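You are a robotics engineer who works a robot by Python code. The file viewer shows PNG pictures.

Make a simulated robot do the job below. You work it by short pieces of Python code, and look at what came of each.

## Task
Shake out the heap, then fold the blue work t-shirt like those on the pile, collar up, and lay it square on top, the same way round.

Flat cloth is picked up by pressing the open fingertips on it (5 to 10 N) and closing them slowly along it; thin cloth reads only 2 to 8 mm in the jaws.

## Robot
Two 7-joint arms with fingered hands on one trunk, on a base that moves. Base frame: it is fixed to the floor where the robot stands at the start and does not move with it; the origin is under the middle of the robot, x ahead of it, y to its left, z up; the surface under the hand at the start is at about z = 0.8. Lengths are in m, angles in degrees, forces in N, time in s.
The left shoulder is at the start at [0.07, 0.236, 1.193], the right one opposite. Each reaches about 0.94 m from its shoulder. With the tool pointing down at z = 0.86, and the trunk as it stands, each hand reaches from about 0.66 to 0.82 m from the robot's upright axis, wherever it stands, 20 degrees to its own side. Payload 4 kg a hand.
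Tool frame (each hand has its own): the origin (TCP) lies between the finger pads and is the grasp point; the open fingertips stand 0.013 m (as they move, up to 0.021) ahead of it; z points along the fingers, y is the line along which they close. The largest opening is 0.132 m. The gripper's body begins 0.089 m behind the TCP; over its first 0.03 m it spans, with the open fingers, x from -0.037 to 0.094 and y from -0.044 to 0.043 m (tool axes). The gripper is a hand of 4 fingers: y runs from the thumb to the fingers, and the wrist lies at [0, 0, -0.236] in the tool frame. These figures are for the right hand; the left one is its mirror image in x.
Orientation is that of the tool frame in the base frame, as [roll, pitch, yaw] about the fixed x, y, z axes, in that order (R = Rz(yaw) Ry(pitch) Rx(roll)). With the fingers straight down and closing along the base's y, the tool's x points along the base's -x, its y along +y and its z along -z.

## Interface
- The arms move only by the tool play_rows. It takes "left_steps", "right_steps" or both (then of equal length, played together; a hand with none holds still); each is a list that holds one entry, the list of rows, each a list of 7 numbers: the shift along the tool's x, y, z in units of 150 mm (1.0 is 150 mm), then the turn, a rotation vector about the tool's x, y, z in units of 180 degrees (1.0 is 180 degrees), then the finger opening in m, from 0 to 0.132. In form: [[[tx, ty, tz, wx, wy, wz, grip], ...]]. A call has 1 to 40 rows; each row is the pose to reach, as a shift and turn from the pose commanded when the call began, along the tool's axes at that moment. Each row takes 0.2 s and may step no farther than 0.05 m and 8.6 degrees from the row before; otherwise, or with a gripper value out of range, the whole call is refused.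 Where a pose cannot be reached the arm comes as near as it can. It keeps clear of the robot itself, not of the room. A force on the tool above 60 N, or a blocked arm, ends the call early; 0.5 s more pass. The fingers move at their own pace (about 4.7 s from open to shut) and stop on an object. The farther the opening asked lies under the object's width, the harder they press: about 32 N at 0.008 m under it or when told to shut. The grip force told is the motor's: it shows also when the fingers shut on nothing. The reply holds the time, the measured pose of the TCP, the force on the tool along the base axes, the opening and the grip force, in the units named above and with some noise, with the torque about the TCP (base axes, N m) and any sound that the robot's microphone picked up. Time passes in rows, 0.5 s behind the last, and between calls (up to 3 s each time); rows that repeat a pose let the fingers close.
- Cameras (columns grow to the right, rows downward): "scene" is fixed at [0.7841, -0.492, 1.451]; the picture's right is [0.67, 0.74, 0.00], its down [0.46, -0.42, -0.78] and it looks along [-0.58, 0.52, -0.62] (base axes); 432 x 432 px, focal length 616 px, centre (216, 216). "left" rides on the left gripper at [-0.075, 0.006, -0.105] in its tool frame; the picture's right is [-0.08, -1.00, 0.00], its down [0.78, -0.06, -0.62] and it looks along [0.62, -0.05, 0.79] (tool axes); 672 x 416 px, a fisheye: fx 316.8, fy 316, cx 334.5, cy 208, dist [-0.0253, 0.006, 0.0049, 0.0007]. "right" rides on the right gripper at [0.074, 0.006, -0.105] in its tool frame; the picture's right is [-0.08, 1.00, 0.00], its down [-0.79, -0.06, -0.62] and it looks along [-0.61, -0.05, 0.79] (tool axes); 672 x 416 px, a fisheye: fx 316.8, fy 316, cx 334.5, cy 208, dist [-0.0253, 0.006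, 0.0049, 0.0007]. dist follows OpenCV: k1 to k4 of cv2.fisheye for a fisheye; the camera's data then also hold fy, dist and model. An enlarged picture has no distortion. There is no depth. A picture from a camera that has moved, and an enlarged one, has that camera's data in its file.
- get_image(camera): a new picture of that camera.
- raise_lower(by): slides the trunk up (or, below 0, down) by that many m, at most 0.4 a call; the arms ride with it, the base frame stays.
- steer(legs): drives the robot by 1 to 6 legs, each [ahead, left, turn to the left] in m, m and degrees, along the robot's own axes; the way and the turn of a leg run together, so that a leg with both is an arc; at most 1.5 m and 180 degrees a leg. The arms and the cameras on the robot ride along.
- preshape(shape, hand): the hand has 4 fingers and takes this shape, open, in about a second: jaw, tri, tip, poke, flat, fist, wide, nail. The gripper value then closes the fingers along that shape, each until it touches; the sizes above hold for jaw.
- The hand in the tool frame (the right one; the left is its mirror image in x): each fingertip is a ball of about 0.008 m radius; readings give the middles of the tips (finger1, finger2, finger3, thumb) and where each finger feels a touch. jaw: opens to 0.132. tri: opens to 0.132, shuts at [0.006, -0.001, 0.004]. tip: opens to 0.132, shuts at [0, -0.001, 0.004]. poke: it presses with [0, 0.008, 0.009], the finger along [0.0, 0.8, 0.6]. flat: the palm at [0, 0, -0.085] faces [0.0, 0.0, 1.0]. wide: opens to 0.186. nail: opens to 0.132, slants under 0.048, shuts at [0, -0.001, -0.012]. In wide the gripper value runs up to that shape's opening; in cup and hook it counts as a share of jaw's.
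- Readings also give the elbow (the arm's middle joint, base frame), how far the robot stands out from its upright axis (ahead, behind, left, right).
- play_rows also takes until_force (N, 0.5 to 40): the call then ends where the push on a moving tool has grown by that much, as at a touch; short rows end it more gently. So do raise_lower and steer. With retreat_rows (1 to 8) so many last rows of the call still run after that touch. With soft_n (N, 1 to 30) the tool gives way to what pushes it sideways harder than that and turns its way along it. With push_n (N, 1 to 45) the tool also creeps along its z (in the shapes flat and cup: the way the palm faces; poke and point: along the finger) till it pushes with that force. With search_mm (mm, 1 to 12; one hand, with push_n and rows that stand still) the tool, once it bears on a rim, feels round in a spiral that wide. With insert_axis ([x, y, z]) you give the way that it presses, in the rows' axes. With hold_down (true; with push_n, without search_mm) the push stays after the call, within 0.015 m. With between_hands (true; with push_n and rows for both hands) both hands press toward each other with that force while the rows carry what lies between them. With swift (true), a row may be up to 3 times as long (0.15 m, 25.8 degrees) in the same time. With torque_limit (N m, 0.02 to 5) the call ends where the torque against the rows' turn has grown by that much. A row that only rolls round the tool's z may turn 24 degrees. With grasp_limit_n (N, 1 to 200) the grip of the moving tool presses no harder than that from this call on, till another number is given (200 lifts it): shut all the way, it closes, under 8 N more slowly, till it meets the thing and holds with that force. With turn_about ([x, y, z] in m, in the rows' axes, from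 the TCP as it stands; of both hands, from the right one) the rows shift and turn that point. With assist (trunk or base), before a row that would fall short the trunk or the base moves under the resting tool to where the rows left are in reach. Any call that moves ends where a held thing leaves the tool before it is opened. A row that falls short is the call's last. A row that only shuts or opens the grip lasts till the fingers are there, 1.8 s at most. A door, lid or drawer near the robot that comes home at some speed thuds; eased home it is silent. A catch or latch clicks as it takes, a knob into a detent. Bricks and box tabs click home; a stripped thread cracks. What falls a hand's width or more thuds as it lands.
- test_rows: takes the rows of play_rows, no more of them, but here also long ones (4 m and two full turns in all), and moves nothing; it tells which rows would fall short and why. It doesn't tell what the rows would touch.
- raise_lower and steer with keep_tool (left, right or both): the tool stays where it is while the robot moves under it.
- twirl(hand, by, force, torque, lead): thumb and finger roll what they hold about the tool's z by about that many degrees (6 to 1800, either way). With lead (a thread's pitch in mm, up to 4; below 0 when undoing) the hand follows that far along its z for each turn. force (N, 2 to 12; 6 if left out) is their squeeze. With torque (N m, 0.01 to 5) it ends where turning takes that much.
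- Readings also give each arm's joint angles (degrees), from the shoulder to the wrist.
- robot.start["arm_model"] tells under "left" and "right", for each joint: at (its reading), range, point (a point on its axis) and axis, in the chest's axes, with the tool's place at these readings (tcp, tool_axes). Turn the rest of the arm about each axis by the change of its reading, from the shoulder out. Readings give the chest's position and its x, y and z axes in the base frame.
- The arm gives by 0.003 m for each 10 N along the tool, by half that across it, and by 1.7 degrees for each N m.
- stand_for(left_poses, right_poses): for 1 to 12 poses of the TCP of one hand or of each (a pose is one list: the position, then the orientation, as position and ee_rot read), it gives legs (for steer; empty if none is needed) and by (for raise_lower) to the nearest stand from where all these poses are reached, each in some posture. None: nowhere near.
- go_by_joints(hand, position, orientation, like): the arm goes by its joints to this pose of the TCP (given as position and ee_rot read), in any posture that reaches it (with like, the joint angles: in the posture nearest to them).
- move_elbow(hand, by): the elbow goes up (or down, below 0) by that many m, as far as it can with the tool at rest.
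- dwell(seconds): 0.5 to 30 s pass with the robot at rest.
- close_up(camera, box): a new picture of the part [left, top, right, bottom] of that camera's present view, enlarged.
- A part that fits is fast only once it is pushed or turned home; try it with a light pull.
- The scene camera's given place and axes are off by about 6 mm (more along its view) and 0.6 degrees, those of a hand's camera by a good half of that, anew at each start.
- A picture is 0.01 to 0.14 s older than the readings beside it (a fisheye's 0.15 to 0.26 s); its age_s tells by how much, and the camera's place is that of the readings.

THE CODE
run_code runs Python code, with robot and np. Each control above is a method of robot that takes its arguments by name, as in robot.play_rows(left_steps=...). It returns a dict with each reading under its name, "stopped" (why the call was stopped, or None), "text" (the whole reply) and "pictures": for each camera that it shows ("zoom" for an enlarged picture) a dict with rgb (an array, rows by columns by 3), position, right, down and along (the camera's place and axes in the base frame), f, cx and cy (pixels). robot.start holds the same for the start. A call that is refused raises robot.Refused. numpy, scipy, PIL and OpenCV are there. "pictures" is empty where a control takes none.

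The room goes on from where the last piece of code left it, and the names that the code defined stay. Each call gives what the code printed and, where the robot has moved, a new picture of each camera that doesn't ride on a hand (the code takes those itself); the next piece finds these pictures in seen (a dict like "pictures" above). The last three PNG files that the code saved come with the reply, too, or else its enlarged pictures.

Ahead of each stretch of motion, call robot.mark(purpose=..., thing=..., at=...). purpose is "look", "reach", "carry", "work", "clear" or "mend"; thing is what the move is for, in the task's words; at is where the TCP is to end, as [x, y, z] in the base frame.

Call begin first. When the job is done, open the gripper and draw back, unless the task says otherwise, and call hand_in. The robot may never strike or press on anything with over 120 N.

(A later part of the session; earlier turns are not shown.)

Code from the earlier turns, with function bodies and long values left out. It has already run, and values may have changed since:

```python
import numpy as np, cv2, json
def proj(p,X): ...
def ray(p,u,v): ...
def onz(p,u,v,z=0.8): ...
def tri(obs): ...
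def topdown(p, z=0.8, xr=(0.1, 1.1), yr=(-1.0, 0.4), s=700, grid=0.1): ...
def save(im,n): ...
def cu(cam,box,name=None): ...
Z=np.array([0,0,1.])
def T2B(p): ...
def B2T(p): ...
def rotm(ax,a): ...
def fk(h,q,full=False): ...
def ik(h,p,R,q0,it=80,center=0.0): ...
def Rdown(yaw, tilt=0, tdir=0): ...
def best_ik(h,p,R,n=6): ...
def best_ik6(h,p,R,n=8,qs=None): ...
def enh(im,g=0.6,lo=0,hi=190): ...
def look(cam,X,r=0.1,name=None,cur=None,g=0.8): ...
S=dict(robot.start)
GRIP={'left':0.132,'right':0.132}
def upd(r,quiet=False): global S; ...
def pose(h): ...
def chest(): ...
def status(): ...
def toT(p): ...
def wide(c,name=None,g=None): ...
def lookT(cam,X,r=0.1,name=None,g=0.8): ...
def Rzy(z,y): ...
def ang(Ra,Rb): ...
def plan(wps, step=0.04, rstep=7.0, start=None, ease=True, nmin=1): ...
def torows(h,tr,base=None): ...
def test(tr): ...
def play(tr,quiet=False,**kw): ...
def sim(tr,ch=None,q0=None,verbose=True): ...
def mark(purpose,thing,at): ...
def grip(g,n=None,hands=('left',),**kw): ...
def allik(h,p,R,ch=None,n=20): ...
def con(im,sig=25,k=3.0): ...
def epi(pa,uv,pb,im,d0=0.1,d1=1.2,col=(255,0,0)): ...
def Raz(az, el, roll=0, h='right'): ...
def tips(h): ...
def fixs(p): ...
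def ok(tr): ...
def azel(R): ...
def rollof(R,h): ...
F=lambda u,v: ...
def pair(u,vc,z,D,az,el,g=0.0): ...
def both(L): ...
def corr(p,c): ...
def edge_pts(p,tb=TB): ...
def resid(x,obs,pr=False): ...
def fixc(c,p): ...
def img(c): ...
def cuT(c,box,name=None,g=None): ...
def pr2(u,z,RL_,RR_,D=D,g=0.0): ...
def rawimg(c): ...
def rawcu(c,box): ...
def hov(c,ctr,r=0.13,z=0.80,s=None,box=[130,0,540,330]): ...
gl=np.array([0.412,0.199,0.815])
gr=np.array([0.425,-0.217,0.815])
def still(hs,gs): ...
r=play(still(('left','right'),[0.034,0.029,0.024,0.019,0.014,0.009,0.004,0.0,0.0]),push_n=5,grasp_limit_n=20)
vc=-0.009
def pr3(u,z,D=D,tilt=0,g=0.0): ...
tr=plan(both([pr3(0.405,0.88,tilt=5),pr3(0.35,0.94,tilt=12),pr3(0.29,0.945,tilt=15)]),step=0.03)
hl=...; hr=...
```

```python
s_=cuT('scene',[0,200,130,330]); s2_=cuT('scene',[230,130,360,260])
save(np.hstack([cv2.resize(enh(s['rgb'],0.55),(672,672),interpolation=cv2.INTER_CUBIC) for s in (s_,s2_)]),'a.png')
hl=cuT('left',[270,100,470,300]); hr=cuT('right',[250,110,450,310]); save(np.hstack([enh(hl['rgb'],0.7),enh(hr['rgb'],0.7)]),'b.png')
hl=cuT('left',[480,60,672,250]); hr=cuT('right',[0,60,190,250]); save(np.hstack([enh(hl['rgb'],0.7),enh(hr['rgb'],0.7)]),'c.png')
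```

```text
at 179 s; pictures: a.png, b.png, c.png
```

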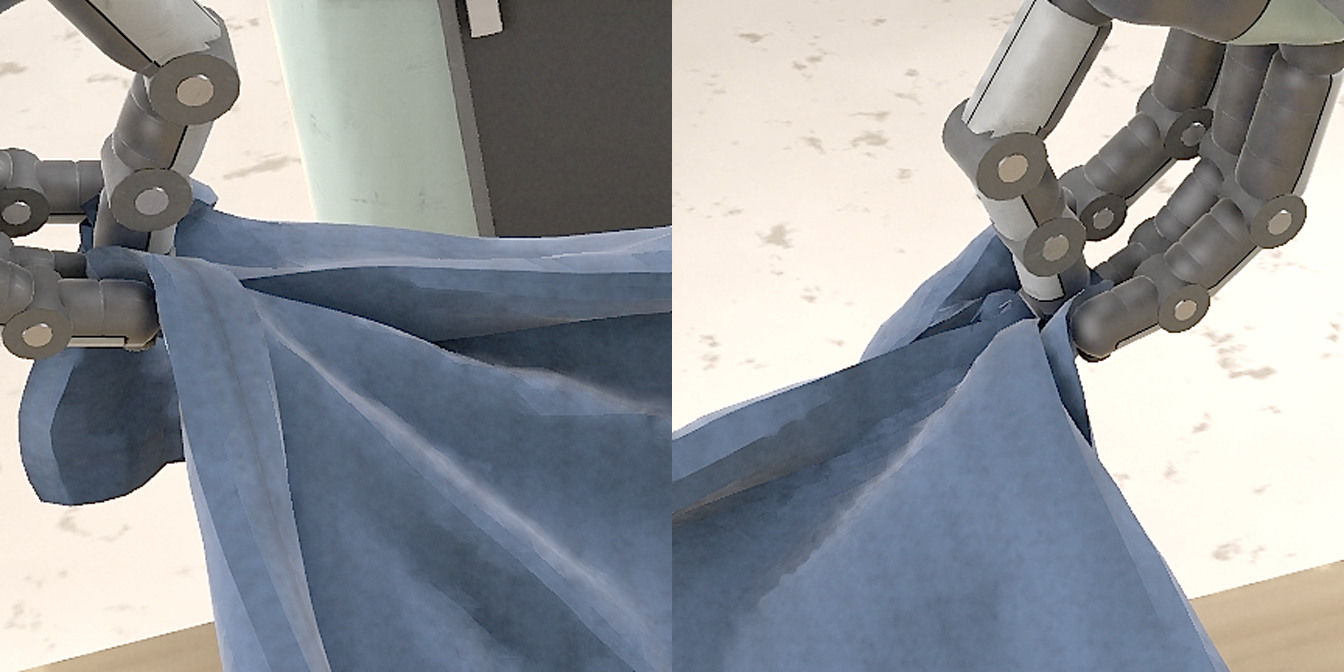

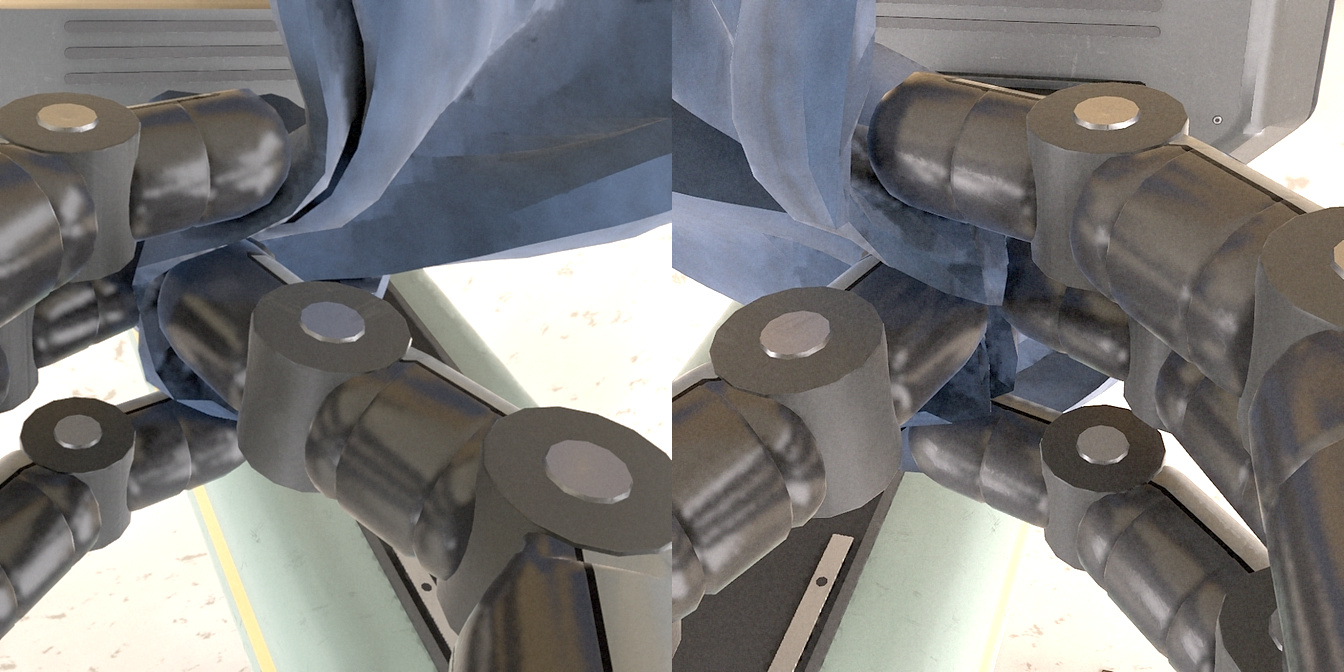

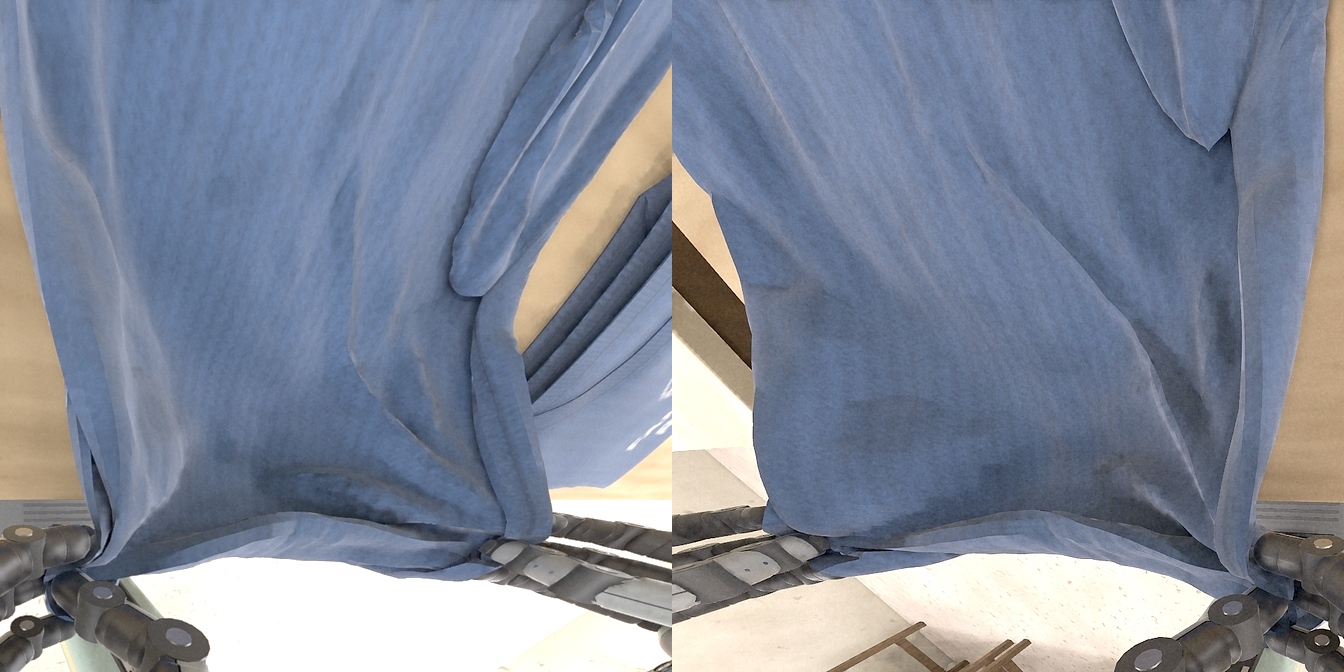

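```python
tr=plan(both([pr3(0.262,0.89,tilt=12),pr3(0.262,0.84,D=0.416,tilt=8),pr3(0.29,0.822,D=0.42,tilt=5)]),step=0.025)
if ok(tr):
    mark('work','blue work t-shirt',[0.295,0.215,0.822]); play(tr)
    tr=plan(both([pr3(0.295,0.822,D=0.452,tilt=5)]),step=0.004,ease=False)
    play(tr,grasp_limit_n=6,until_force=4); print(S['left_fingertips'],S['right_fingertips'])
    hl=wide('left'); hr=wide('right'); save(np.hstack([enh(hl['rgb'],0.85),enh(hr['rgb'],0.85)]),'b.png')
```

```text
t 181.2 stopped None chest [ 0.052 -0.039  1.443] head -0.4
  left [0.2896 0.201  0.8217] z [ 0.   -0.09 -1.  ] y [-0.01  1.   -0.09] w 0.0 gf 20.3 F [-0.  -0.5  0.1] q [47, 58, -110, 116, -36, -39, -140]
  right [ 0.2898 -0.2187  0.8221] z [ 0.    0.09 -1.  ] y [-0.   -1.   -0.09] w 0.0 gf 20.3 F [ 0.4  0.6 -0.2] q [46, 49, -109, 116, -43, -43, -130]
t 182.8 stopped None chest [ 0.053 -0.039  1.443] head -0.4
  left [0.2957 0.2164 0.8223] z [-0.   -0.09 -1.  ] y [ 0.    1.   -0.09] w 0.0 gf 6.2 F [-0.1 -0.8  0. ] q [47, 60, -110, 116, -36, -37, -143]
  right [ 0.2951 -0.2352  0.8217] z [-0.    0.09 -1.  ] y [-0.   -1.   -0.09] w 0.0 gf 6.3 F [-0.4  1.5 -0.1] q [47, 51, -109, 115, -42, -42, -132]
[[-0.0226, 0.0012, 0.0044], [-0.0005, 0.0122, 0.0086], [0.0227, 0.0028, 0.0037], [-0.0005, -0.0056, 0.0026]] [[0.0227, 0.0039, 0.0041], [-0.0004, 0.0129, 0.0072], [-0.0235, 0.0067, 0.004], [0.0002, -0.0049, 0.0028]]
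at 183 s; pictures: scene, b.png
```

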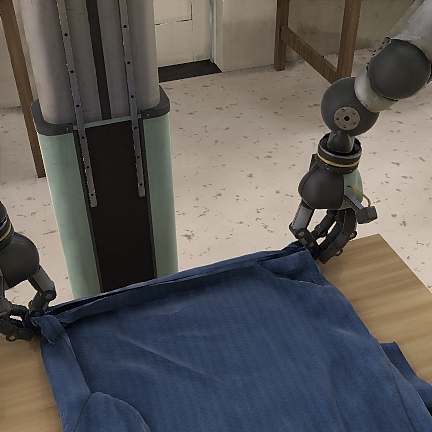

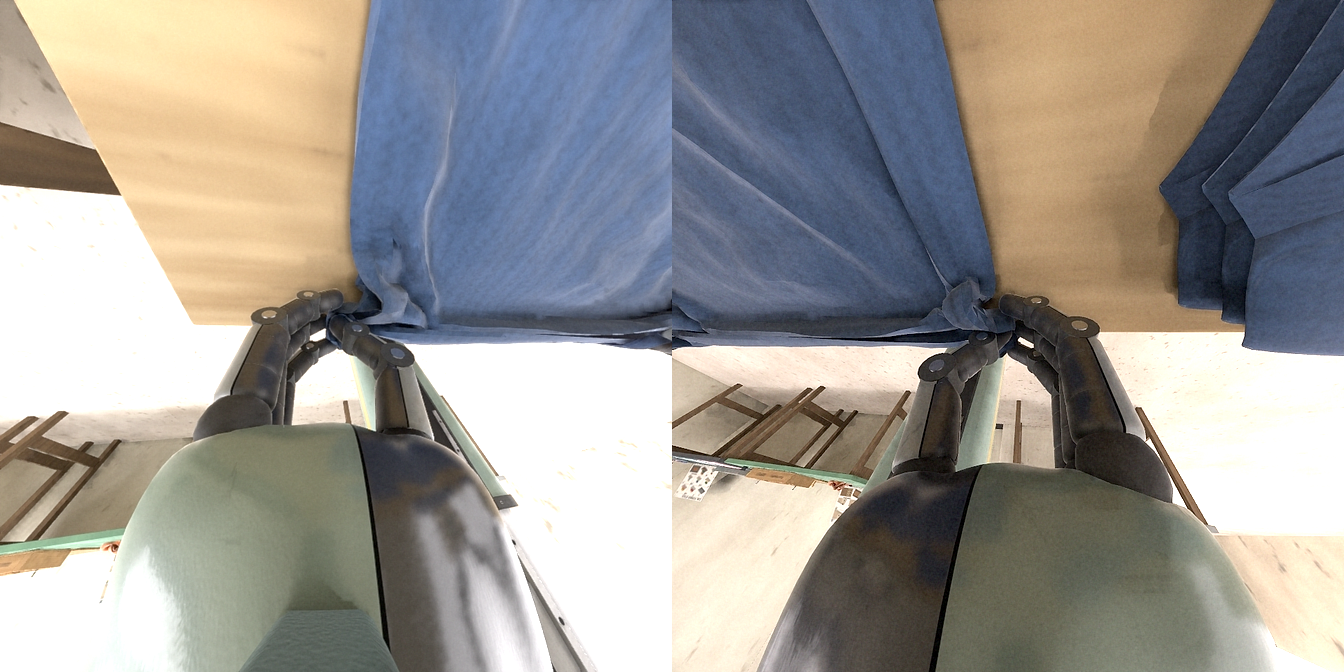

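```python
pl,Rl=pose('left'); pr,Rr=pose('right')
ds=[((0,0.004,0),0.0),((0,0.008,0.001),0.0),((0,0.008,0.004),0.05),((0,0.008,0.008),0.05),((0,0.009,0.012),0.05),((0,0.011,0.018),0.05),((0,0.013,0.028),0.05),((0.004,0.014,0.045),0.05)]
rel={'left':[(pl+np.array(d),Rl,g_) for d,g_ in ds],'right':[(pr+np.array(d)*[1,-1,1],Rr,g_) for d,g_ in ds]}
GRIP.update(left=0.05,right=0.05); st={h:rel[h][-1] for h in rel}
go=plan({'left':[([0.38,0.22,0.92],Rdown(90,8,0),0.05),([0.68,0.17,0.98],Rdown(90,28,0),0.05)],
         'right':[([0.38,-0.24,0.92],Rdown(270,8,0),0.05),([0.68,-0.17,0.98],Rdown(270,28,0),0.05)]},start=st)
tr={h:rel[h]+go[h] for h in rel}; sim(tr)
def maps(z=0.80,xr=(0.25,1.1),yr=(-0.45,0.40),s=780,grid=0.05,name='a.png'):
    W={c:wide(c) for c in ('left','right')}
    save(np.hstack([enh(topdown(W[c],z=z,xr=xr,yr=yr,s=s,grid=grid),0.8) for c in W]),name); return W
if ok(tr):
    mark('reach','shoulders of the t-shirt',[0.73,0.15,0.812]); play(tr)
    W=maps(xr=(0.25,0.9))
```

```text
left 20 rows err 0.0001 margin 18.2 (10, 4) jump 10 q [75, 41, -101, 93, -49, -33, -137]
right 20 rows err 0.0001 margin 16.9 (10, 5) jump 9 q [75, 30, -101, 90, -54, -36, -128]
t 190.2 stopped None chest [ 0.053 -0.039  1.443] head -0.4
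  left [0.6792 0.1705 0.9804] z [ 0.47  0.   -0.88] y [-0.  1.  0.] w 0.0494 gf 0.1 F [ 0.3  0.3 -0.2] q [71, 42, -96, 94, -51, -36, -139]
  right [ 0.6793 -0.1689  0.9808] z [ 0.47  0.   -0.88] y [ 0. -1. -0.] w 0.0502 gf 0.0 F [-0.1  0.3 -0.6] q [72, 30, -97, 90, -56, -38, -130]
at 190 s; pictures: scene, a.png
```

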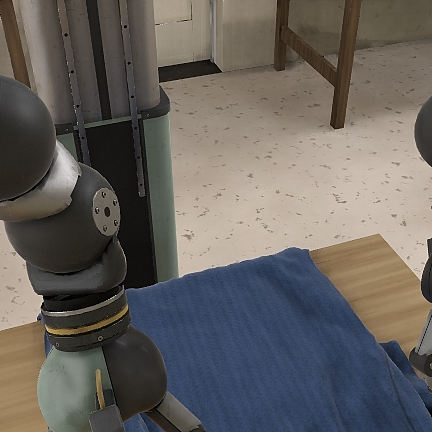

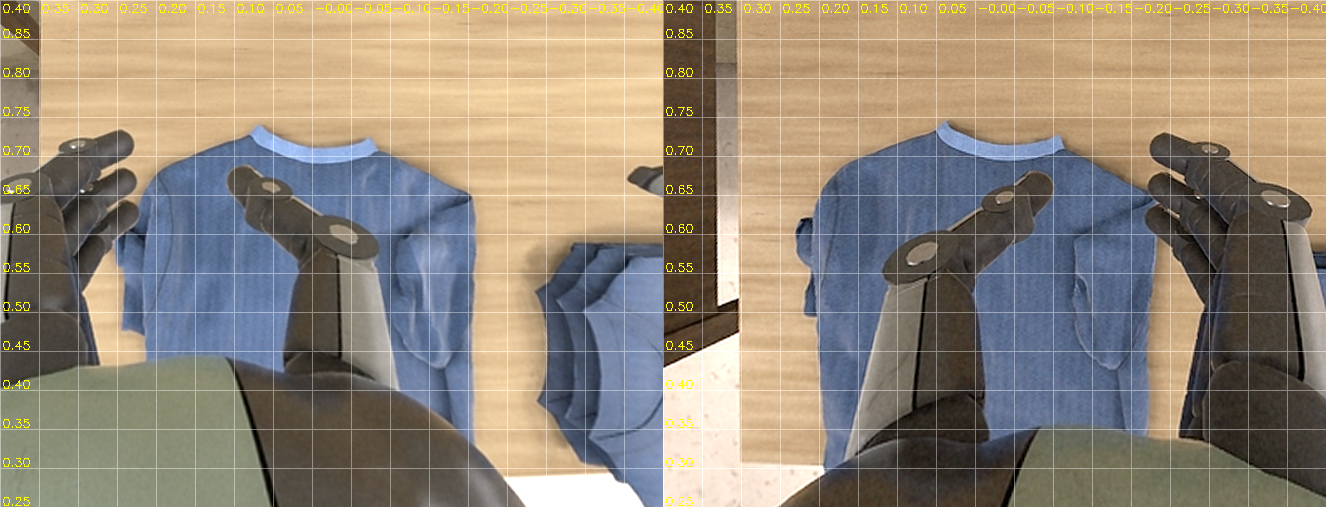

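```python
out=[]
for c,o,box in [('left','right',[520,60,672,260]),('right','left',[0,60,150,260])]:
    p=cuT(c,box); im=enh(p['rgb'],0.8).copy()
    for X in tips(o):
        q=proj(p,X); d=(X-p['position'])@p['along']; cv2.circle(im,(int(q[0]),int(q[1])),int(0.008*p['f']/d),(255,0,0),1)
    out.append(im); print(p['f'],p['cx'],p['cy'])
save(np.hstack(out),'a.png')
out=[]
for c in ('left','right'):
    p=cuT(c,[200,60,470,330]); im=enh(p['rgb'],0.8).copy()
    for X in tips(c):
        q=proj(p,X); d=(X-p['position'])@p['along']; cv2.circle(im,(int(q[0]),int(q[1])),int(0.008*p['f']/d),(255,0,0),1)
    out.append(im)
save(np.hstack(out),'b.png')
p=toT(robot.get_image(camera='scene')['pictures']['scene']); im=cv2.resize(enh(p['rgb'],0.7),None,fx=2,fy=2)
for h in ('left','right'):
    pp,RR_=pose(h)
    for X in [pp-0.236*RR_[:,2],pp+RR_@np.array([-0.075 if h=='left' else 0.074,0.006,-0.105])]+list(tips(h)):
        q=proj(p,X)*2; cv2.circle(im,(int(q[0]),int(q[1])),5,(255,0,0),1)
save(im,'c.png')
```

```text
275.7 80.8 590.9
276.1 591.9 591.9
at 190 s; pictures: a.png, b.png, c.png
```

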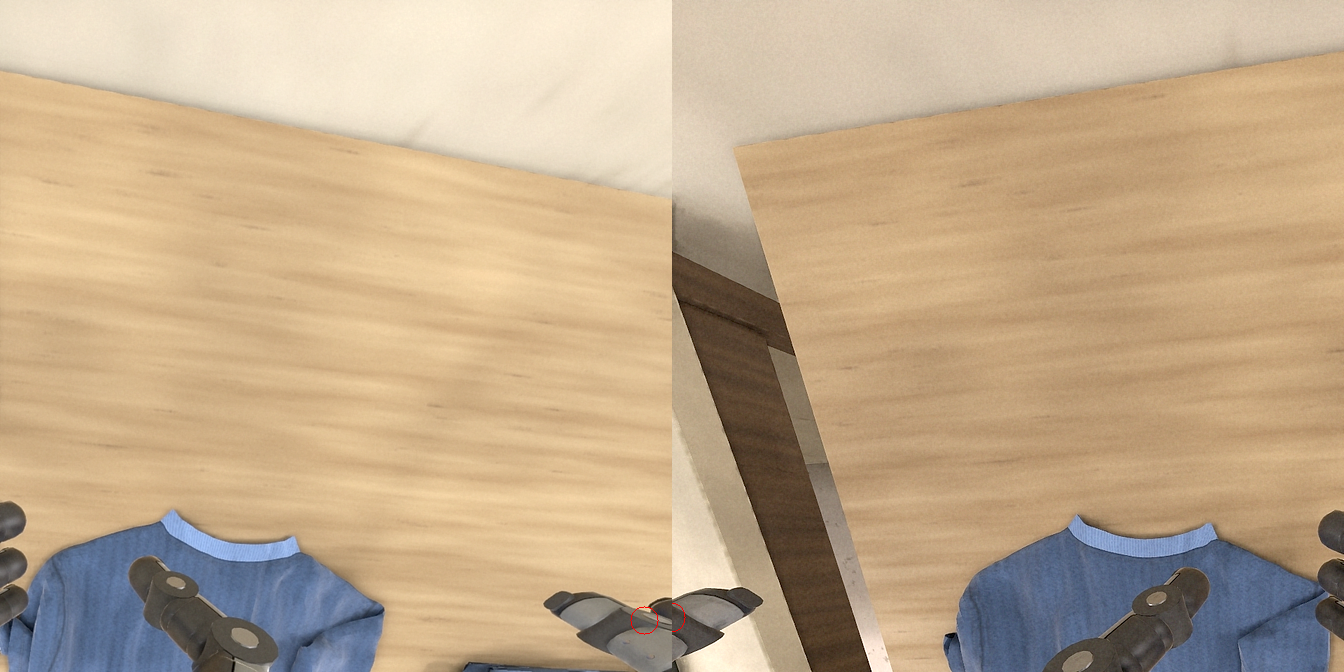

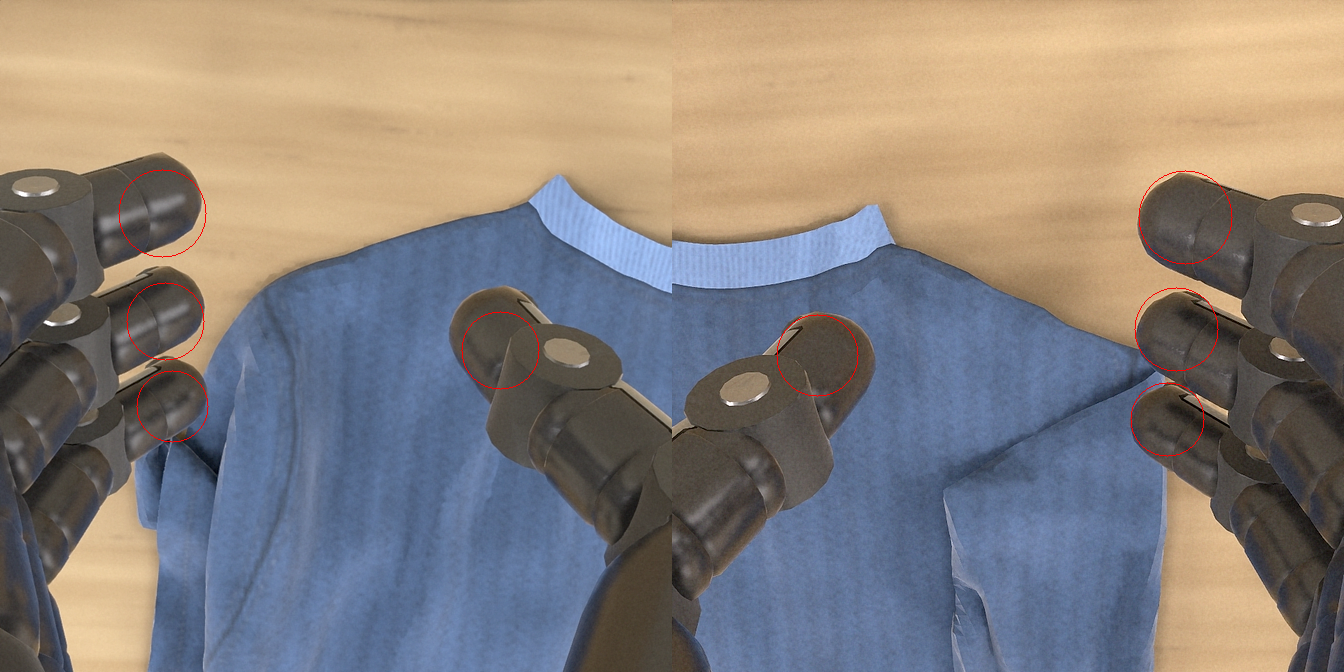

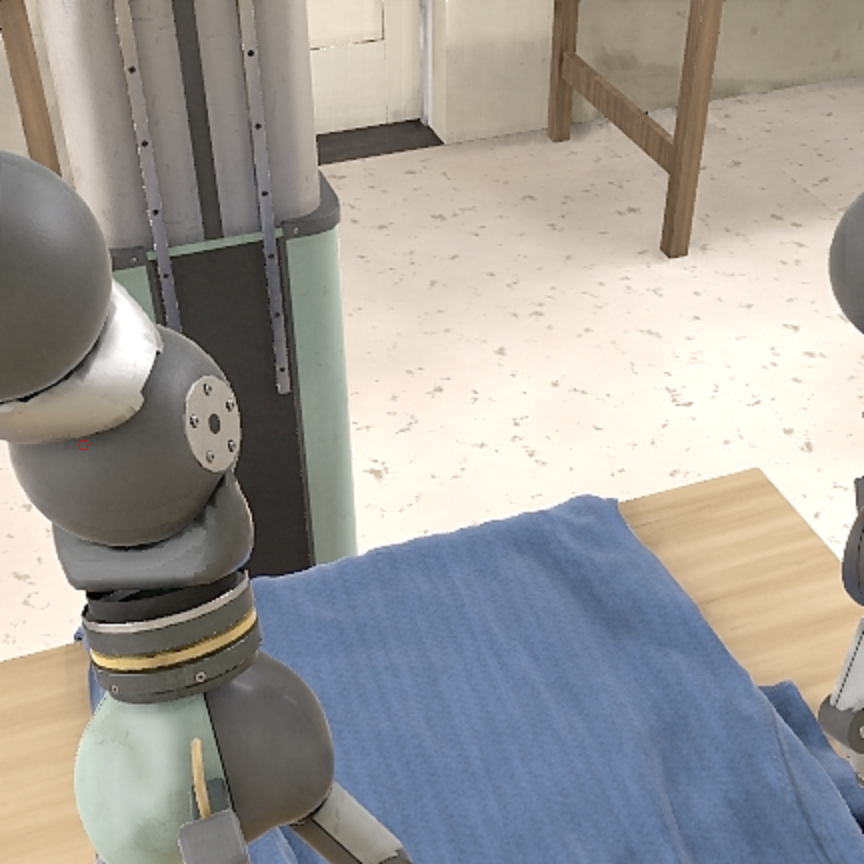

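```python
gl=np.array([0.690,0.132,0.0]); gr=np.array([0.660,-0.168,0.0])
RL=Rdown(106); RR=Rdown(246)
tr=plan({'left':[(gl+Z*1.045,RL,0.036)],'right':[(gr+Z*1.045,RR,0.036)]}); sim(tr)
if ok(tr):
    mark('reach','shoulders of the t-shirt',gl+Z*0.812); play(tr,grasp_limit_n=20)
    upd(robot.raise_lower(by=-0.205))
    hl,a=hov('left',(0.69,0.12),r=0.1); hr,b=hov('right',(0.67,-0.16),r=0.1)
    save(np.hstack([a,b]),'a.png')
```

```text
left 7 rows err 0.0001 margin 15.1 (6, 5) jump 9 q [93, 18, -116, 64, -69, 13, -116]
right 7 rows err 0.0 margin 15.0 (6, 5) jump 8 q [94, 17, -114, 72, -69, 10, -100]
t 192.1 stopped None chest [ 0.054 -0.039  1.444] head -0.4
  left [0.6899 0.1316 1.0453] z [-0.  0. -1.] y [-0.28  0.96  0.  ] w 0.0359 gf 0.1 F [ 0.6 -0.4 -0.2] q [86, 20, -98, 61, -79, 1, -123]
  right [ 0.6605 -0.1678  1.0439] z [-0.01 -0.   -1.  ] y [-0.41 -0.91  0.01] w 0.0351 gf 0.1 F [ 0.2  0.2 -0.4] q [86, 18, -99, 68, -79, 0, -106]
t 194.9 stopped None chest [ 0.053 -0.039  1.238] head -0.4
  left [0.6896 0.1314 0.8407] z [ 0. -0. -1.] y [-0.28  0.96 -0.  ] w 0.0359 gf 0.0 F [ 0.3 -0.1  0.2] q [86, 20, -99, 61, -79, 1, -123]
  right [ 0.6605 -0.1673  0.8398] z [-0. -0. -1.] y [-0.41 -0.91  0.  ] w 0.0354 gf 0.1 F [ 0.2  0.4 -0.1] q [86, 18, -99, 68, -79, 0, -106]
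at 195 s; pictures: scene, a.png
```

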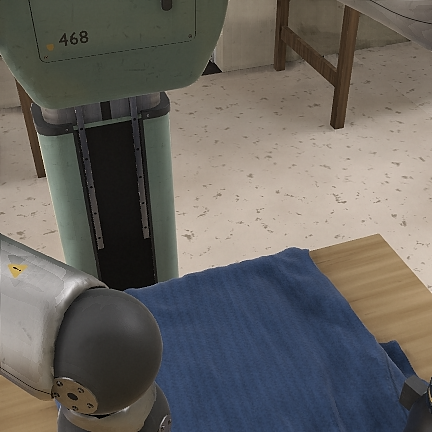

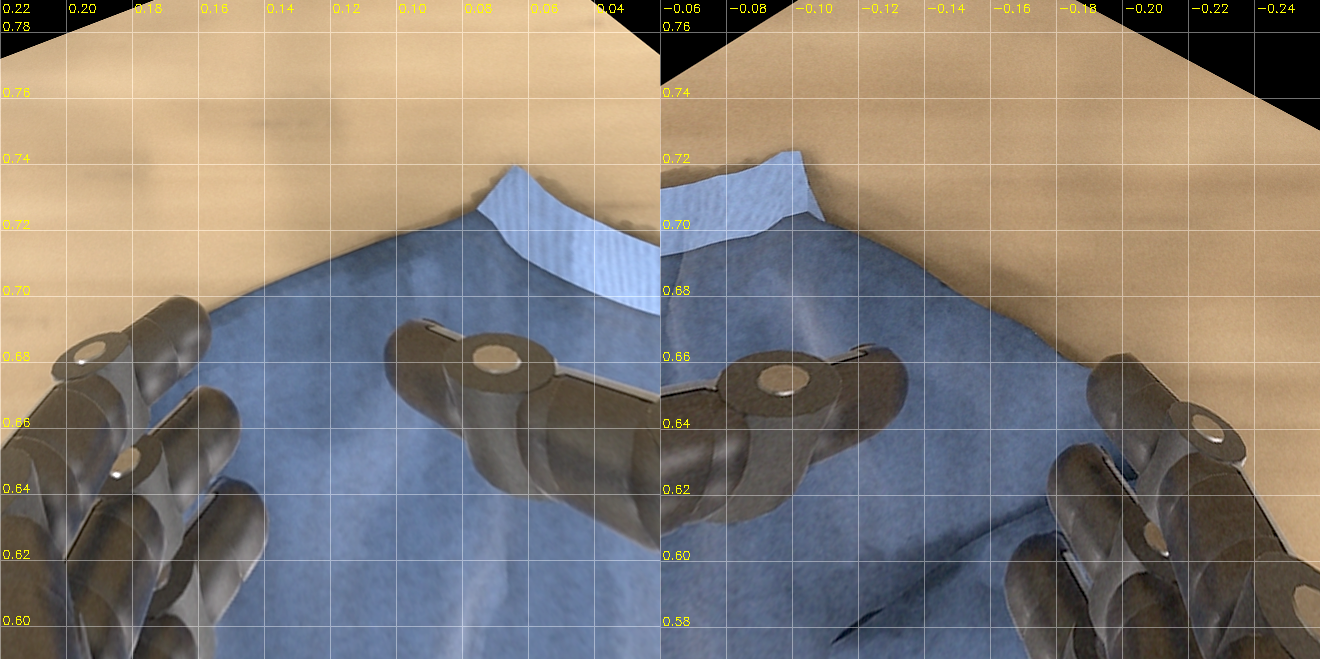

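```python
def pinch(tg,zc=0.8155,n=6,lim=20):
    tr=plan({h:[([p_[0],p_[1],zc if len(p_)<3 else p_[2]],R_,None)] for h,(p_,R_) in tg.items()},step=0.014)
    play(tr,True,until_force=8)
    g0=max(GRIP[h] for h in tg); gs=[None,None,None]+list(np.arange(g0-0.005,0.002,-0.005))+[0.0,0.0]
    r=play(still(tuple(tg),gs),push_n=n,grasp_limit_n=lim)
    print([S[h+'_fingertips'] for h in tg]); return r
def near(hs=('left','right'),name='b.png',box=[170,30,500,360]):
    save(np.hstack([enh(cuT(h,box)['rgb'],0.75) for h in hs]),name)
pinch({'left':((0.692,0.128),RL),'right':((0.664,-0.152),RR)}); near()
```

```text
t 201.7 stopped None chest [ 0.052 -0.039  1.238] head -0.4
  left [0.6927 0.1274 0.814 ] z [ 0. -0. -1.] y [-0.28  0.96 -0.  ] w 0.0 gf 19.9 F [ 0.1 -1.3  6.6] q [87, 18, -108, 59, -72, 6, -121]
  right [ 0.6635 -0.152   0.8143] z [ 0.  0. -1.] y [-0.41 -0.91 -0.  ] w 0.0049 gf 19.3 F [-0.1 -0.3  6.9] q [87, 15, -107, 66, -72, 4, -104]
[[[-0.0227, -0.0026, 0.001], [-0.0003, 0.01, 0.0038], [0.0233, -0.0025, 0.0011], [0.0008, -0.0025, 0.0007]], [[0.0221, 0.0002, 0.0003], [0.0001, 0.0109, 0.0037], [-0.0225, 0.0032, 0.0026], [-0.0003, -0.0061, 0.0009]]]
at 202 s; pictures: scene, b.png
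```

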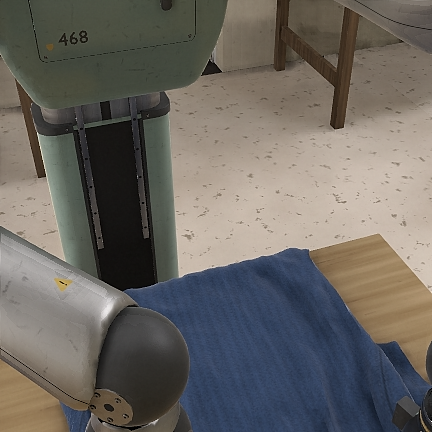

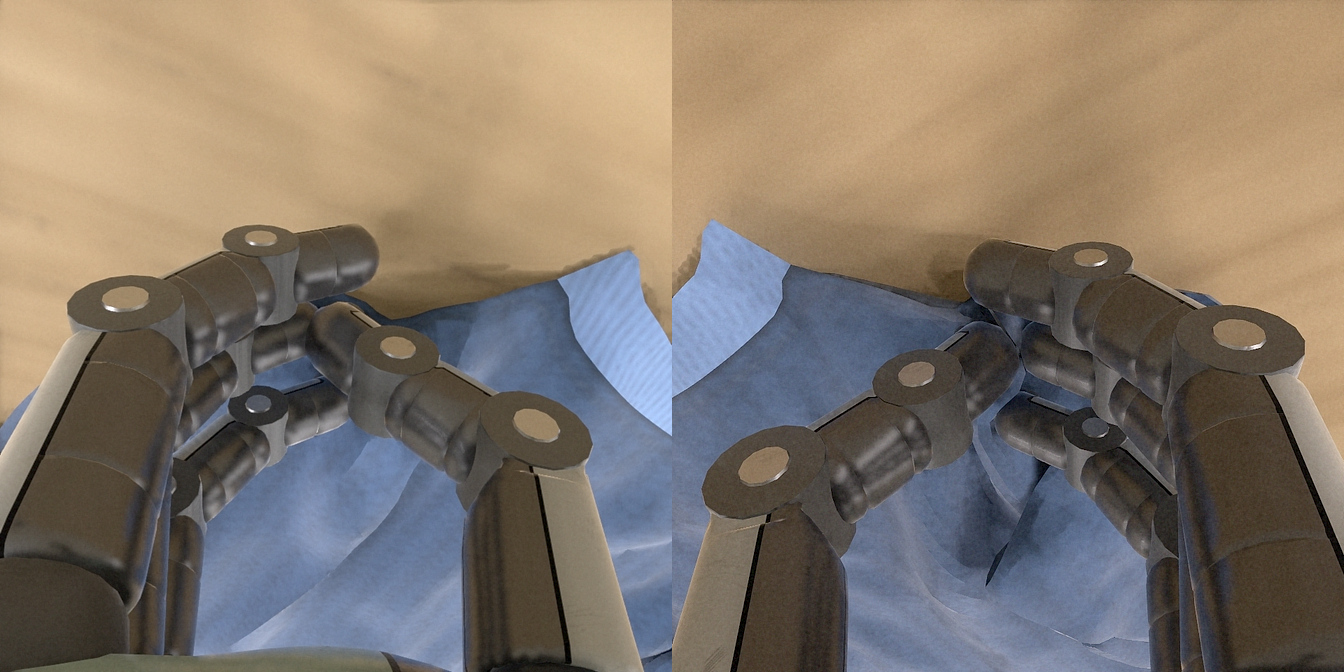

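```python
p,R=pose('left')
mark('mend','left shoulder of the t-shirt',p)
play({'left':[(p+Z*dz,R,g_) for dz,g_ in [(0.008,0.0),(0.014,0.046),(0.016,0.046),(0.016,0.046)]]})
hl,a=hov('left',(0.69,0.12),r=0.1); save(np.hstack([a,enh(hl['rgb'],0.75)[:660]]),'a.png')
```

```text
t 202.9 stopped None chest [ 0.053 -0.039  1.239] head -0.4
  left [0.6921 0.1284 0.8273] z [ 0. -0. -1.] y [-0.28  0.96 -0.  ] w 0.0458 gf 0.0 F [ 0.2 -0.2  0. ] q [89, 18, -109, 61, -72, 8, -119]
  right [ 0.6638 -0.1515  0.8146] z [ 0.  0. -1.] y [-0.41 -0.91 -0.  ] w 0.0026 gf 20.2 F [-0.3 -0.1  7.9] q [87, 15, -107, 66, -72, 4, -104]
Traceback (most recent call last):
  File "code96", line 5, in <module>
    hl,a=hov('left',(0.69,0.12),r=0.1); save(np.hstack([a,enh(hl['rgb'],0.75)[:660]]),'a.png')
                                             ~~~~~~~~~^^^^^^^^^^^^^^^^^^^^^^^^^^^^^^^
ValueError: all the input array dimensions except for the concatenation axis must match exactly, but along dimension 0, the array at index 0 has size 659 and the array at index 1 has size 660
at 203 s; pictures: scene, 313_zoom.png
```

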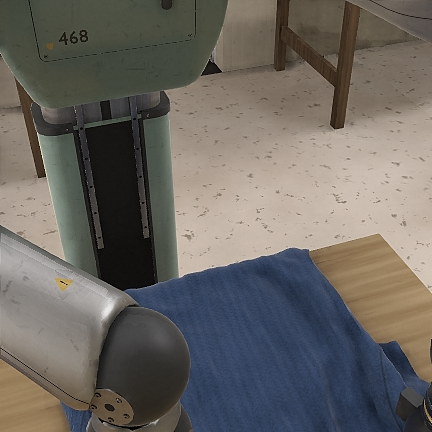

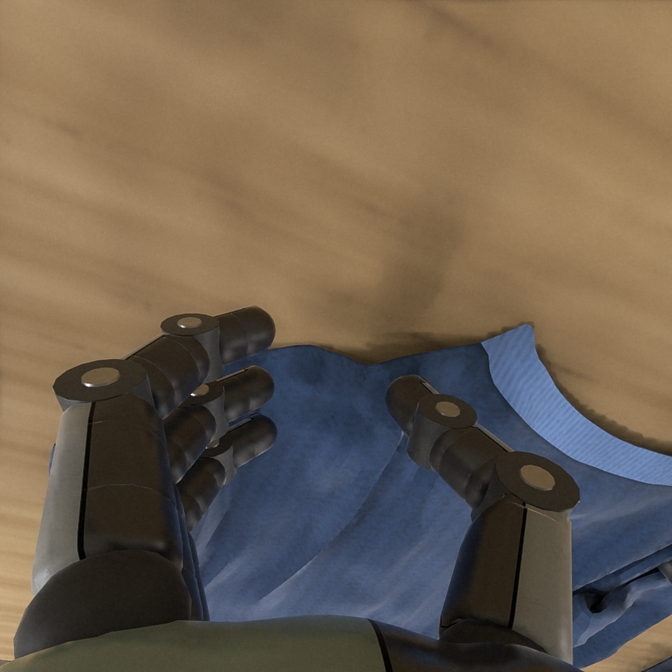

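```python
def hs(*ims):
    H=max(i.shape[0] for i in ims); return np.hstack([np.pad(i,((0,H-i.shape[0]),(0,0),(0,0))) for i in ims])
def dots(im,h,ctr,r=0.1,s=None):
    s=s or 330/r
    for X in tips(h): cv2.circle(im,(int((ctr[1]+r-X[1])*s),int((ctr[0]+r-X[0])*s)),4,(255,0,0),-1)
    return im
hl,a=hov('left',(0.69,0.12),r=0.1); hr,b=hov('right',(0.67,-0.14),r=0.1)
save(hs(dots(a,'left',(0.69,0.12)),dots(b,'right',(0.67,-0.14))),'a.png')
```

```text
at 203 s; pictures: a.png
```

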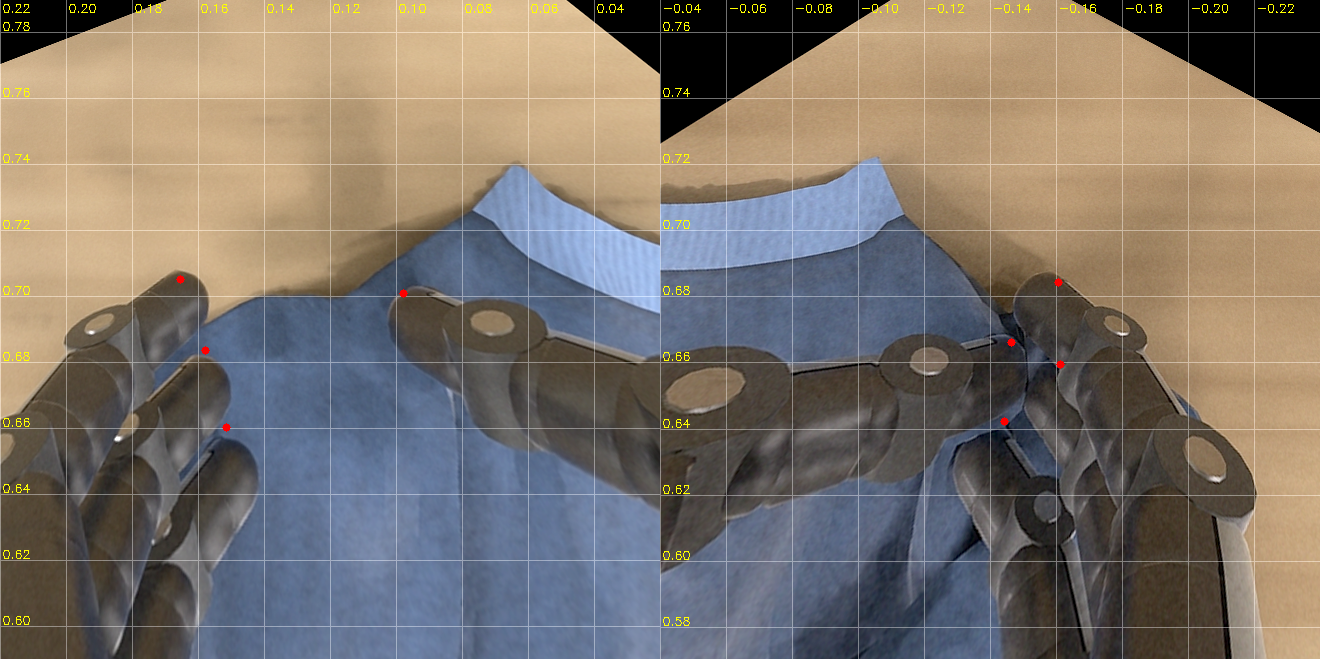

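```python
GRIP['left']=0.05
pinch({'left':((0.675,0.125),RL)},n=8); near()
```

```text
t 208.7 stopped None chest [ 0.052 -0.039  1.239] head -0.4
  left [0.6746 0.1247 0.8141] z [ 0.  0. -1.] y [-0.27  0.96  0.  ] w 0.007 gf 19.9 F [-0.1 -0.3  9.4] q [88, 20, -108, 66, -72, 6, -117]
  right [ 0.6637 -0.1515  0.8146] z [ 0.  0. -1.] y [-0.41 -0.91 -0.  ] w 0.0029 gf 20.4 F [0.4 0.5 6.9] q [87, 15, -107, 66, -72, 4, -104]
[[[-0.0232, 0.0044, 0.0013], [0.0, 0.0141, 0.0047], [0.0223, 0.0043, 0.0016], [-0.0001, -0.0052, 0.0001]]]
at 209 s; pictures: scene, b.png
```

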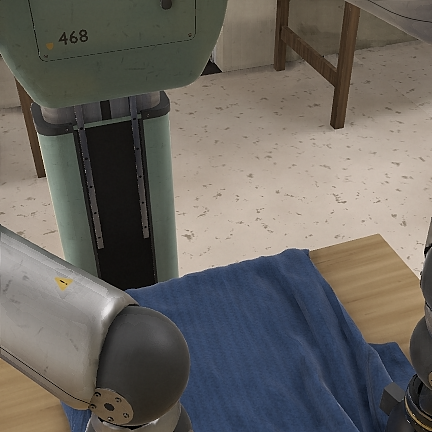

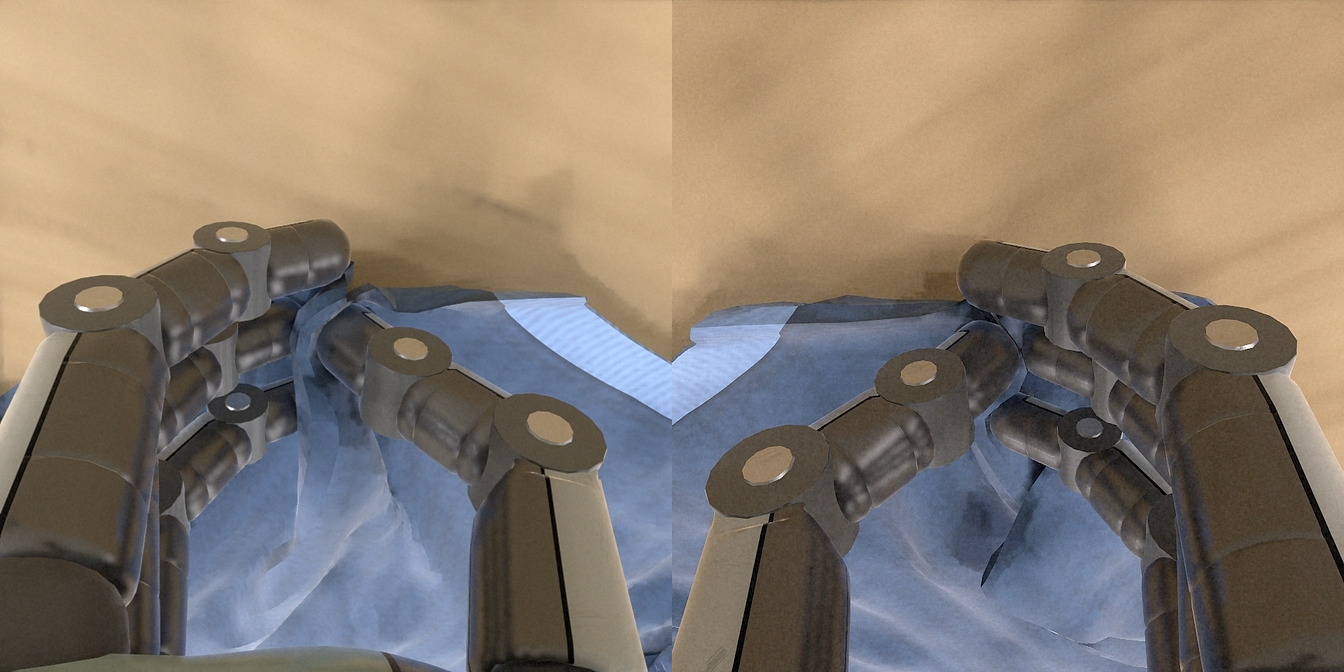

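```python
wps={'left':[([0.69,0.119,0.834],Rdown(105,4,0),0),([0.795,0.117,0.838],Rdown(102,22,0),0)],'right':[([0.683,-0.146,0.834],Rdown(247,4,0),0),([0.795,-0.145,0.838],Rdown(252,22,0),0)]}
tr=plan(wps,step=0.02,rstep=4); sim(tr)
if ok(tr):
    mark('work','blue work t-shirt',[0.97,0.117,0.838]); play(tr); print(S['left_fingertips'],S['right_fingertips']); near()
```

```text
left 9 rows err 0.0001 margin 15.9 (0, 5) jump 5 q [86, 19, -106, 59, -57, -9, -126]
right 9 rows err 0.0 margin 15.4 (0, 5) jump 5 q [85, 12, -103, 54, -59, -11, -120]
t 211.1 stopped None chest [ 0.054 -0.039  1.239] head -0.4
  left [0.7952 0.1181 0.8338] z [ 0.37 -0.   -0.93] y [-0.2   0.98 -0.08] w 0.0018 gf 19.6 F [-0.1 -0.  -0.2] q [88, 18, -110, 60, -55, -7, -124]
  right [ 0.795  -0.1456  0.8335] z [ 0.37 -0.01 -0.93] y [-0.29 -0.95 -0.11] w 0.0 gf 20.1 F [-0.5  0.1  0. ] q [88, 11, -111, 56, -56, -6, -115]
[[-0.0234, -0.0005, 0.0007], [-0.0003, 0.014, 0.0058], [0.0227, 0.0009, 0.0019], [-0.0005, -0.0027, -0.0001]] [[0.0237, -0.003, 0.0009], [-0.0001, 0.0132, 0.0059], [-0.0234, -0.0006, 0.0021], [-0.0006, -0.0038, 0.0007]]
at 211 s; pictures: scene, b.png
```

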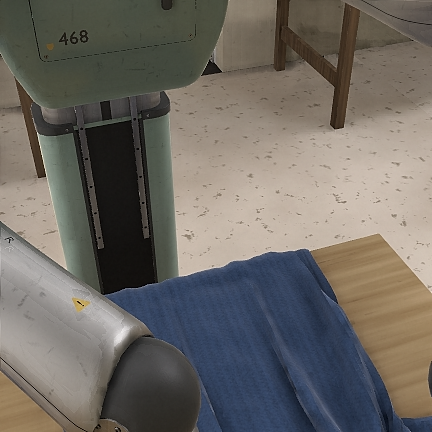

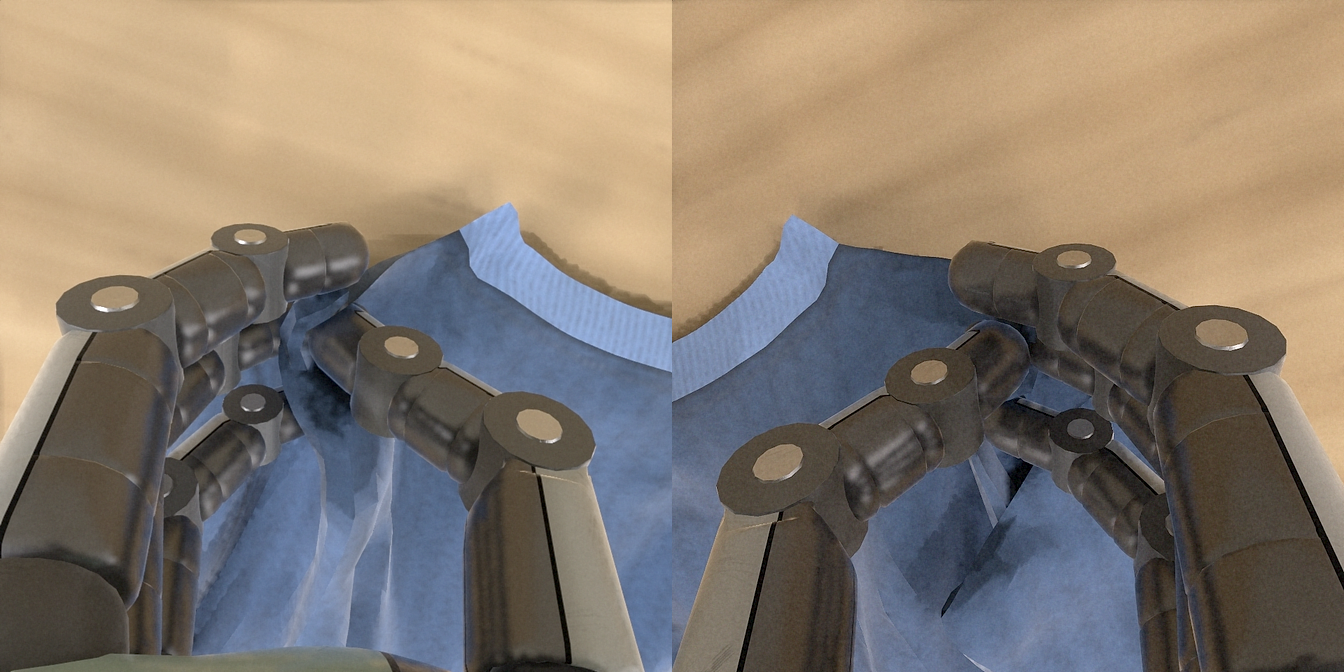

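```python
upd(robot.steer(legs=[[0.17,0,0.3]])); print(S['left_fingertips'],S['right_fingertips']); near()
sc=img('scene'); scr=toT(robot.get_image(camera='scene')['pictures']['scene'])
save(enh(topdown(scr,z=0.80,xr=(0.24,0.62),yr=(-0.32,0.36),s=1500,grid=0.05),0.7),'a.png')
```

```text
t 214.4 stopped None chest [ 0.227 -0.039  1.239] head 0.1
  left [0.9672 0.1209 0.8334] z [ 0.37  0.   -0.93] y [-0.2   0.98 -0.08] w 0.0018 gf 20.3 F [ 0.2 -0.  -0.1] q [88, 18, -110, 61, -55, -7, -124]
  right [ 0.9681 -0.1428  0.8335] z [ 0.37 -0.   -0.93] y [-0.28 -0.95 -0.11] w 0.0 gf 19.5 F [-0.   0.6 -0.3] q [88, 11, -111, 56, -56, -6, -114]
[[-0.0234, -0.0005, 0.0007], [-0.0003, 0.014, 0.0058], [0.0231, 0.0003, 0.0021], [-0.0005, -0.0027, -0.0001]] [[0.0237, -0.003, 0.0009], [-0.0001, 0.0132, 0.0059], [-0.023, -0.0011, 0.0006], [-0.0006, -0.0038, 0.0007]]
at 215 s; pictures: scene, b.png, a.png
```

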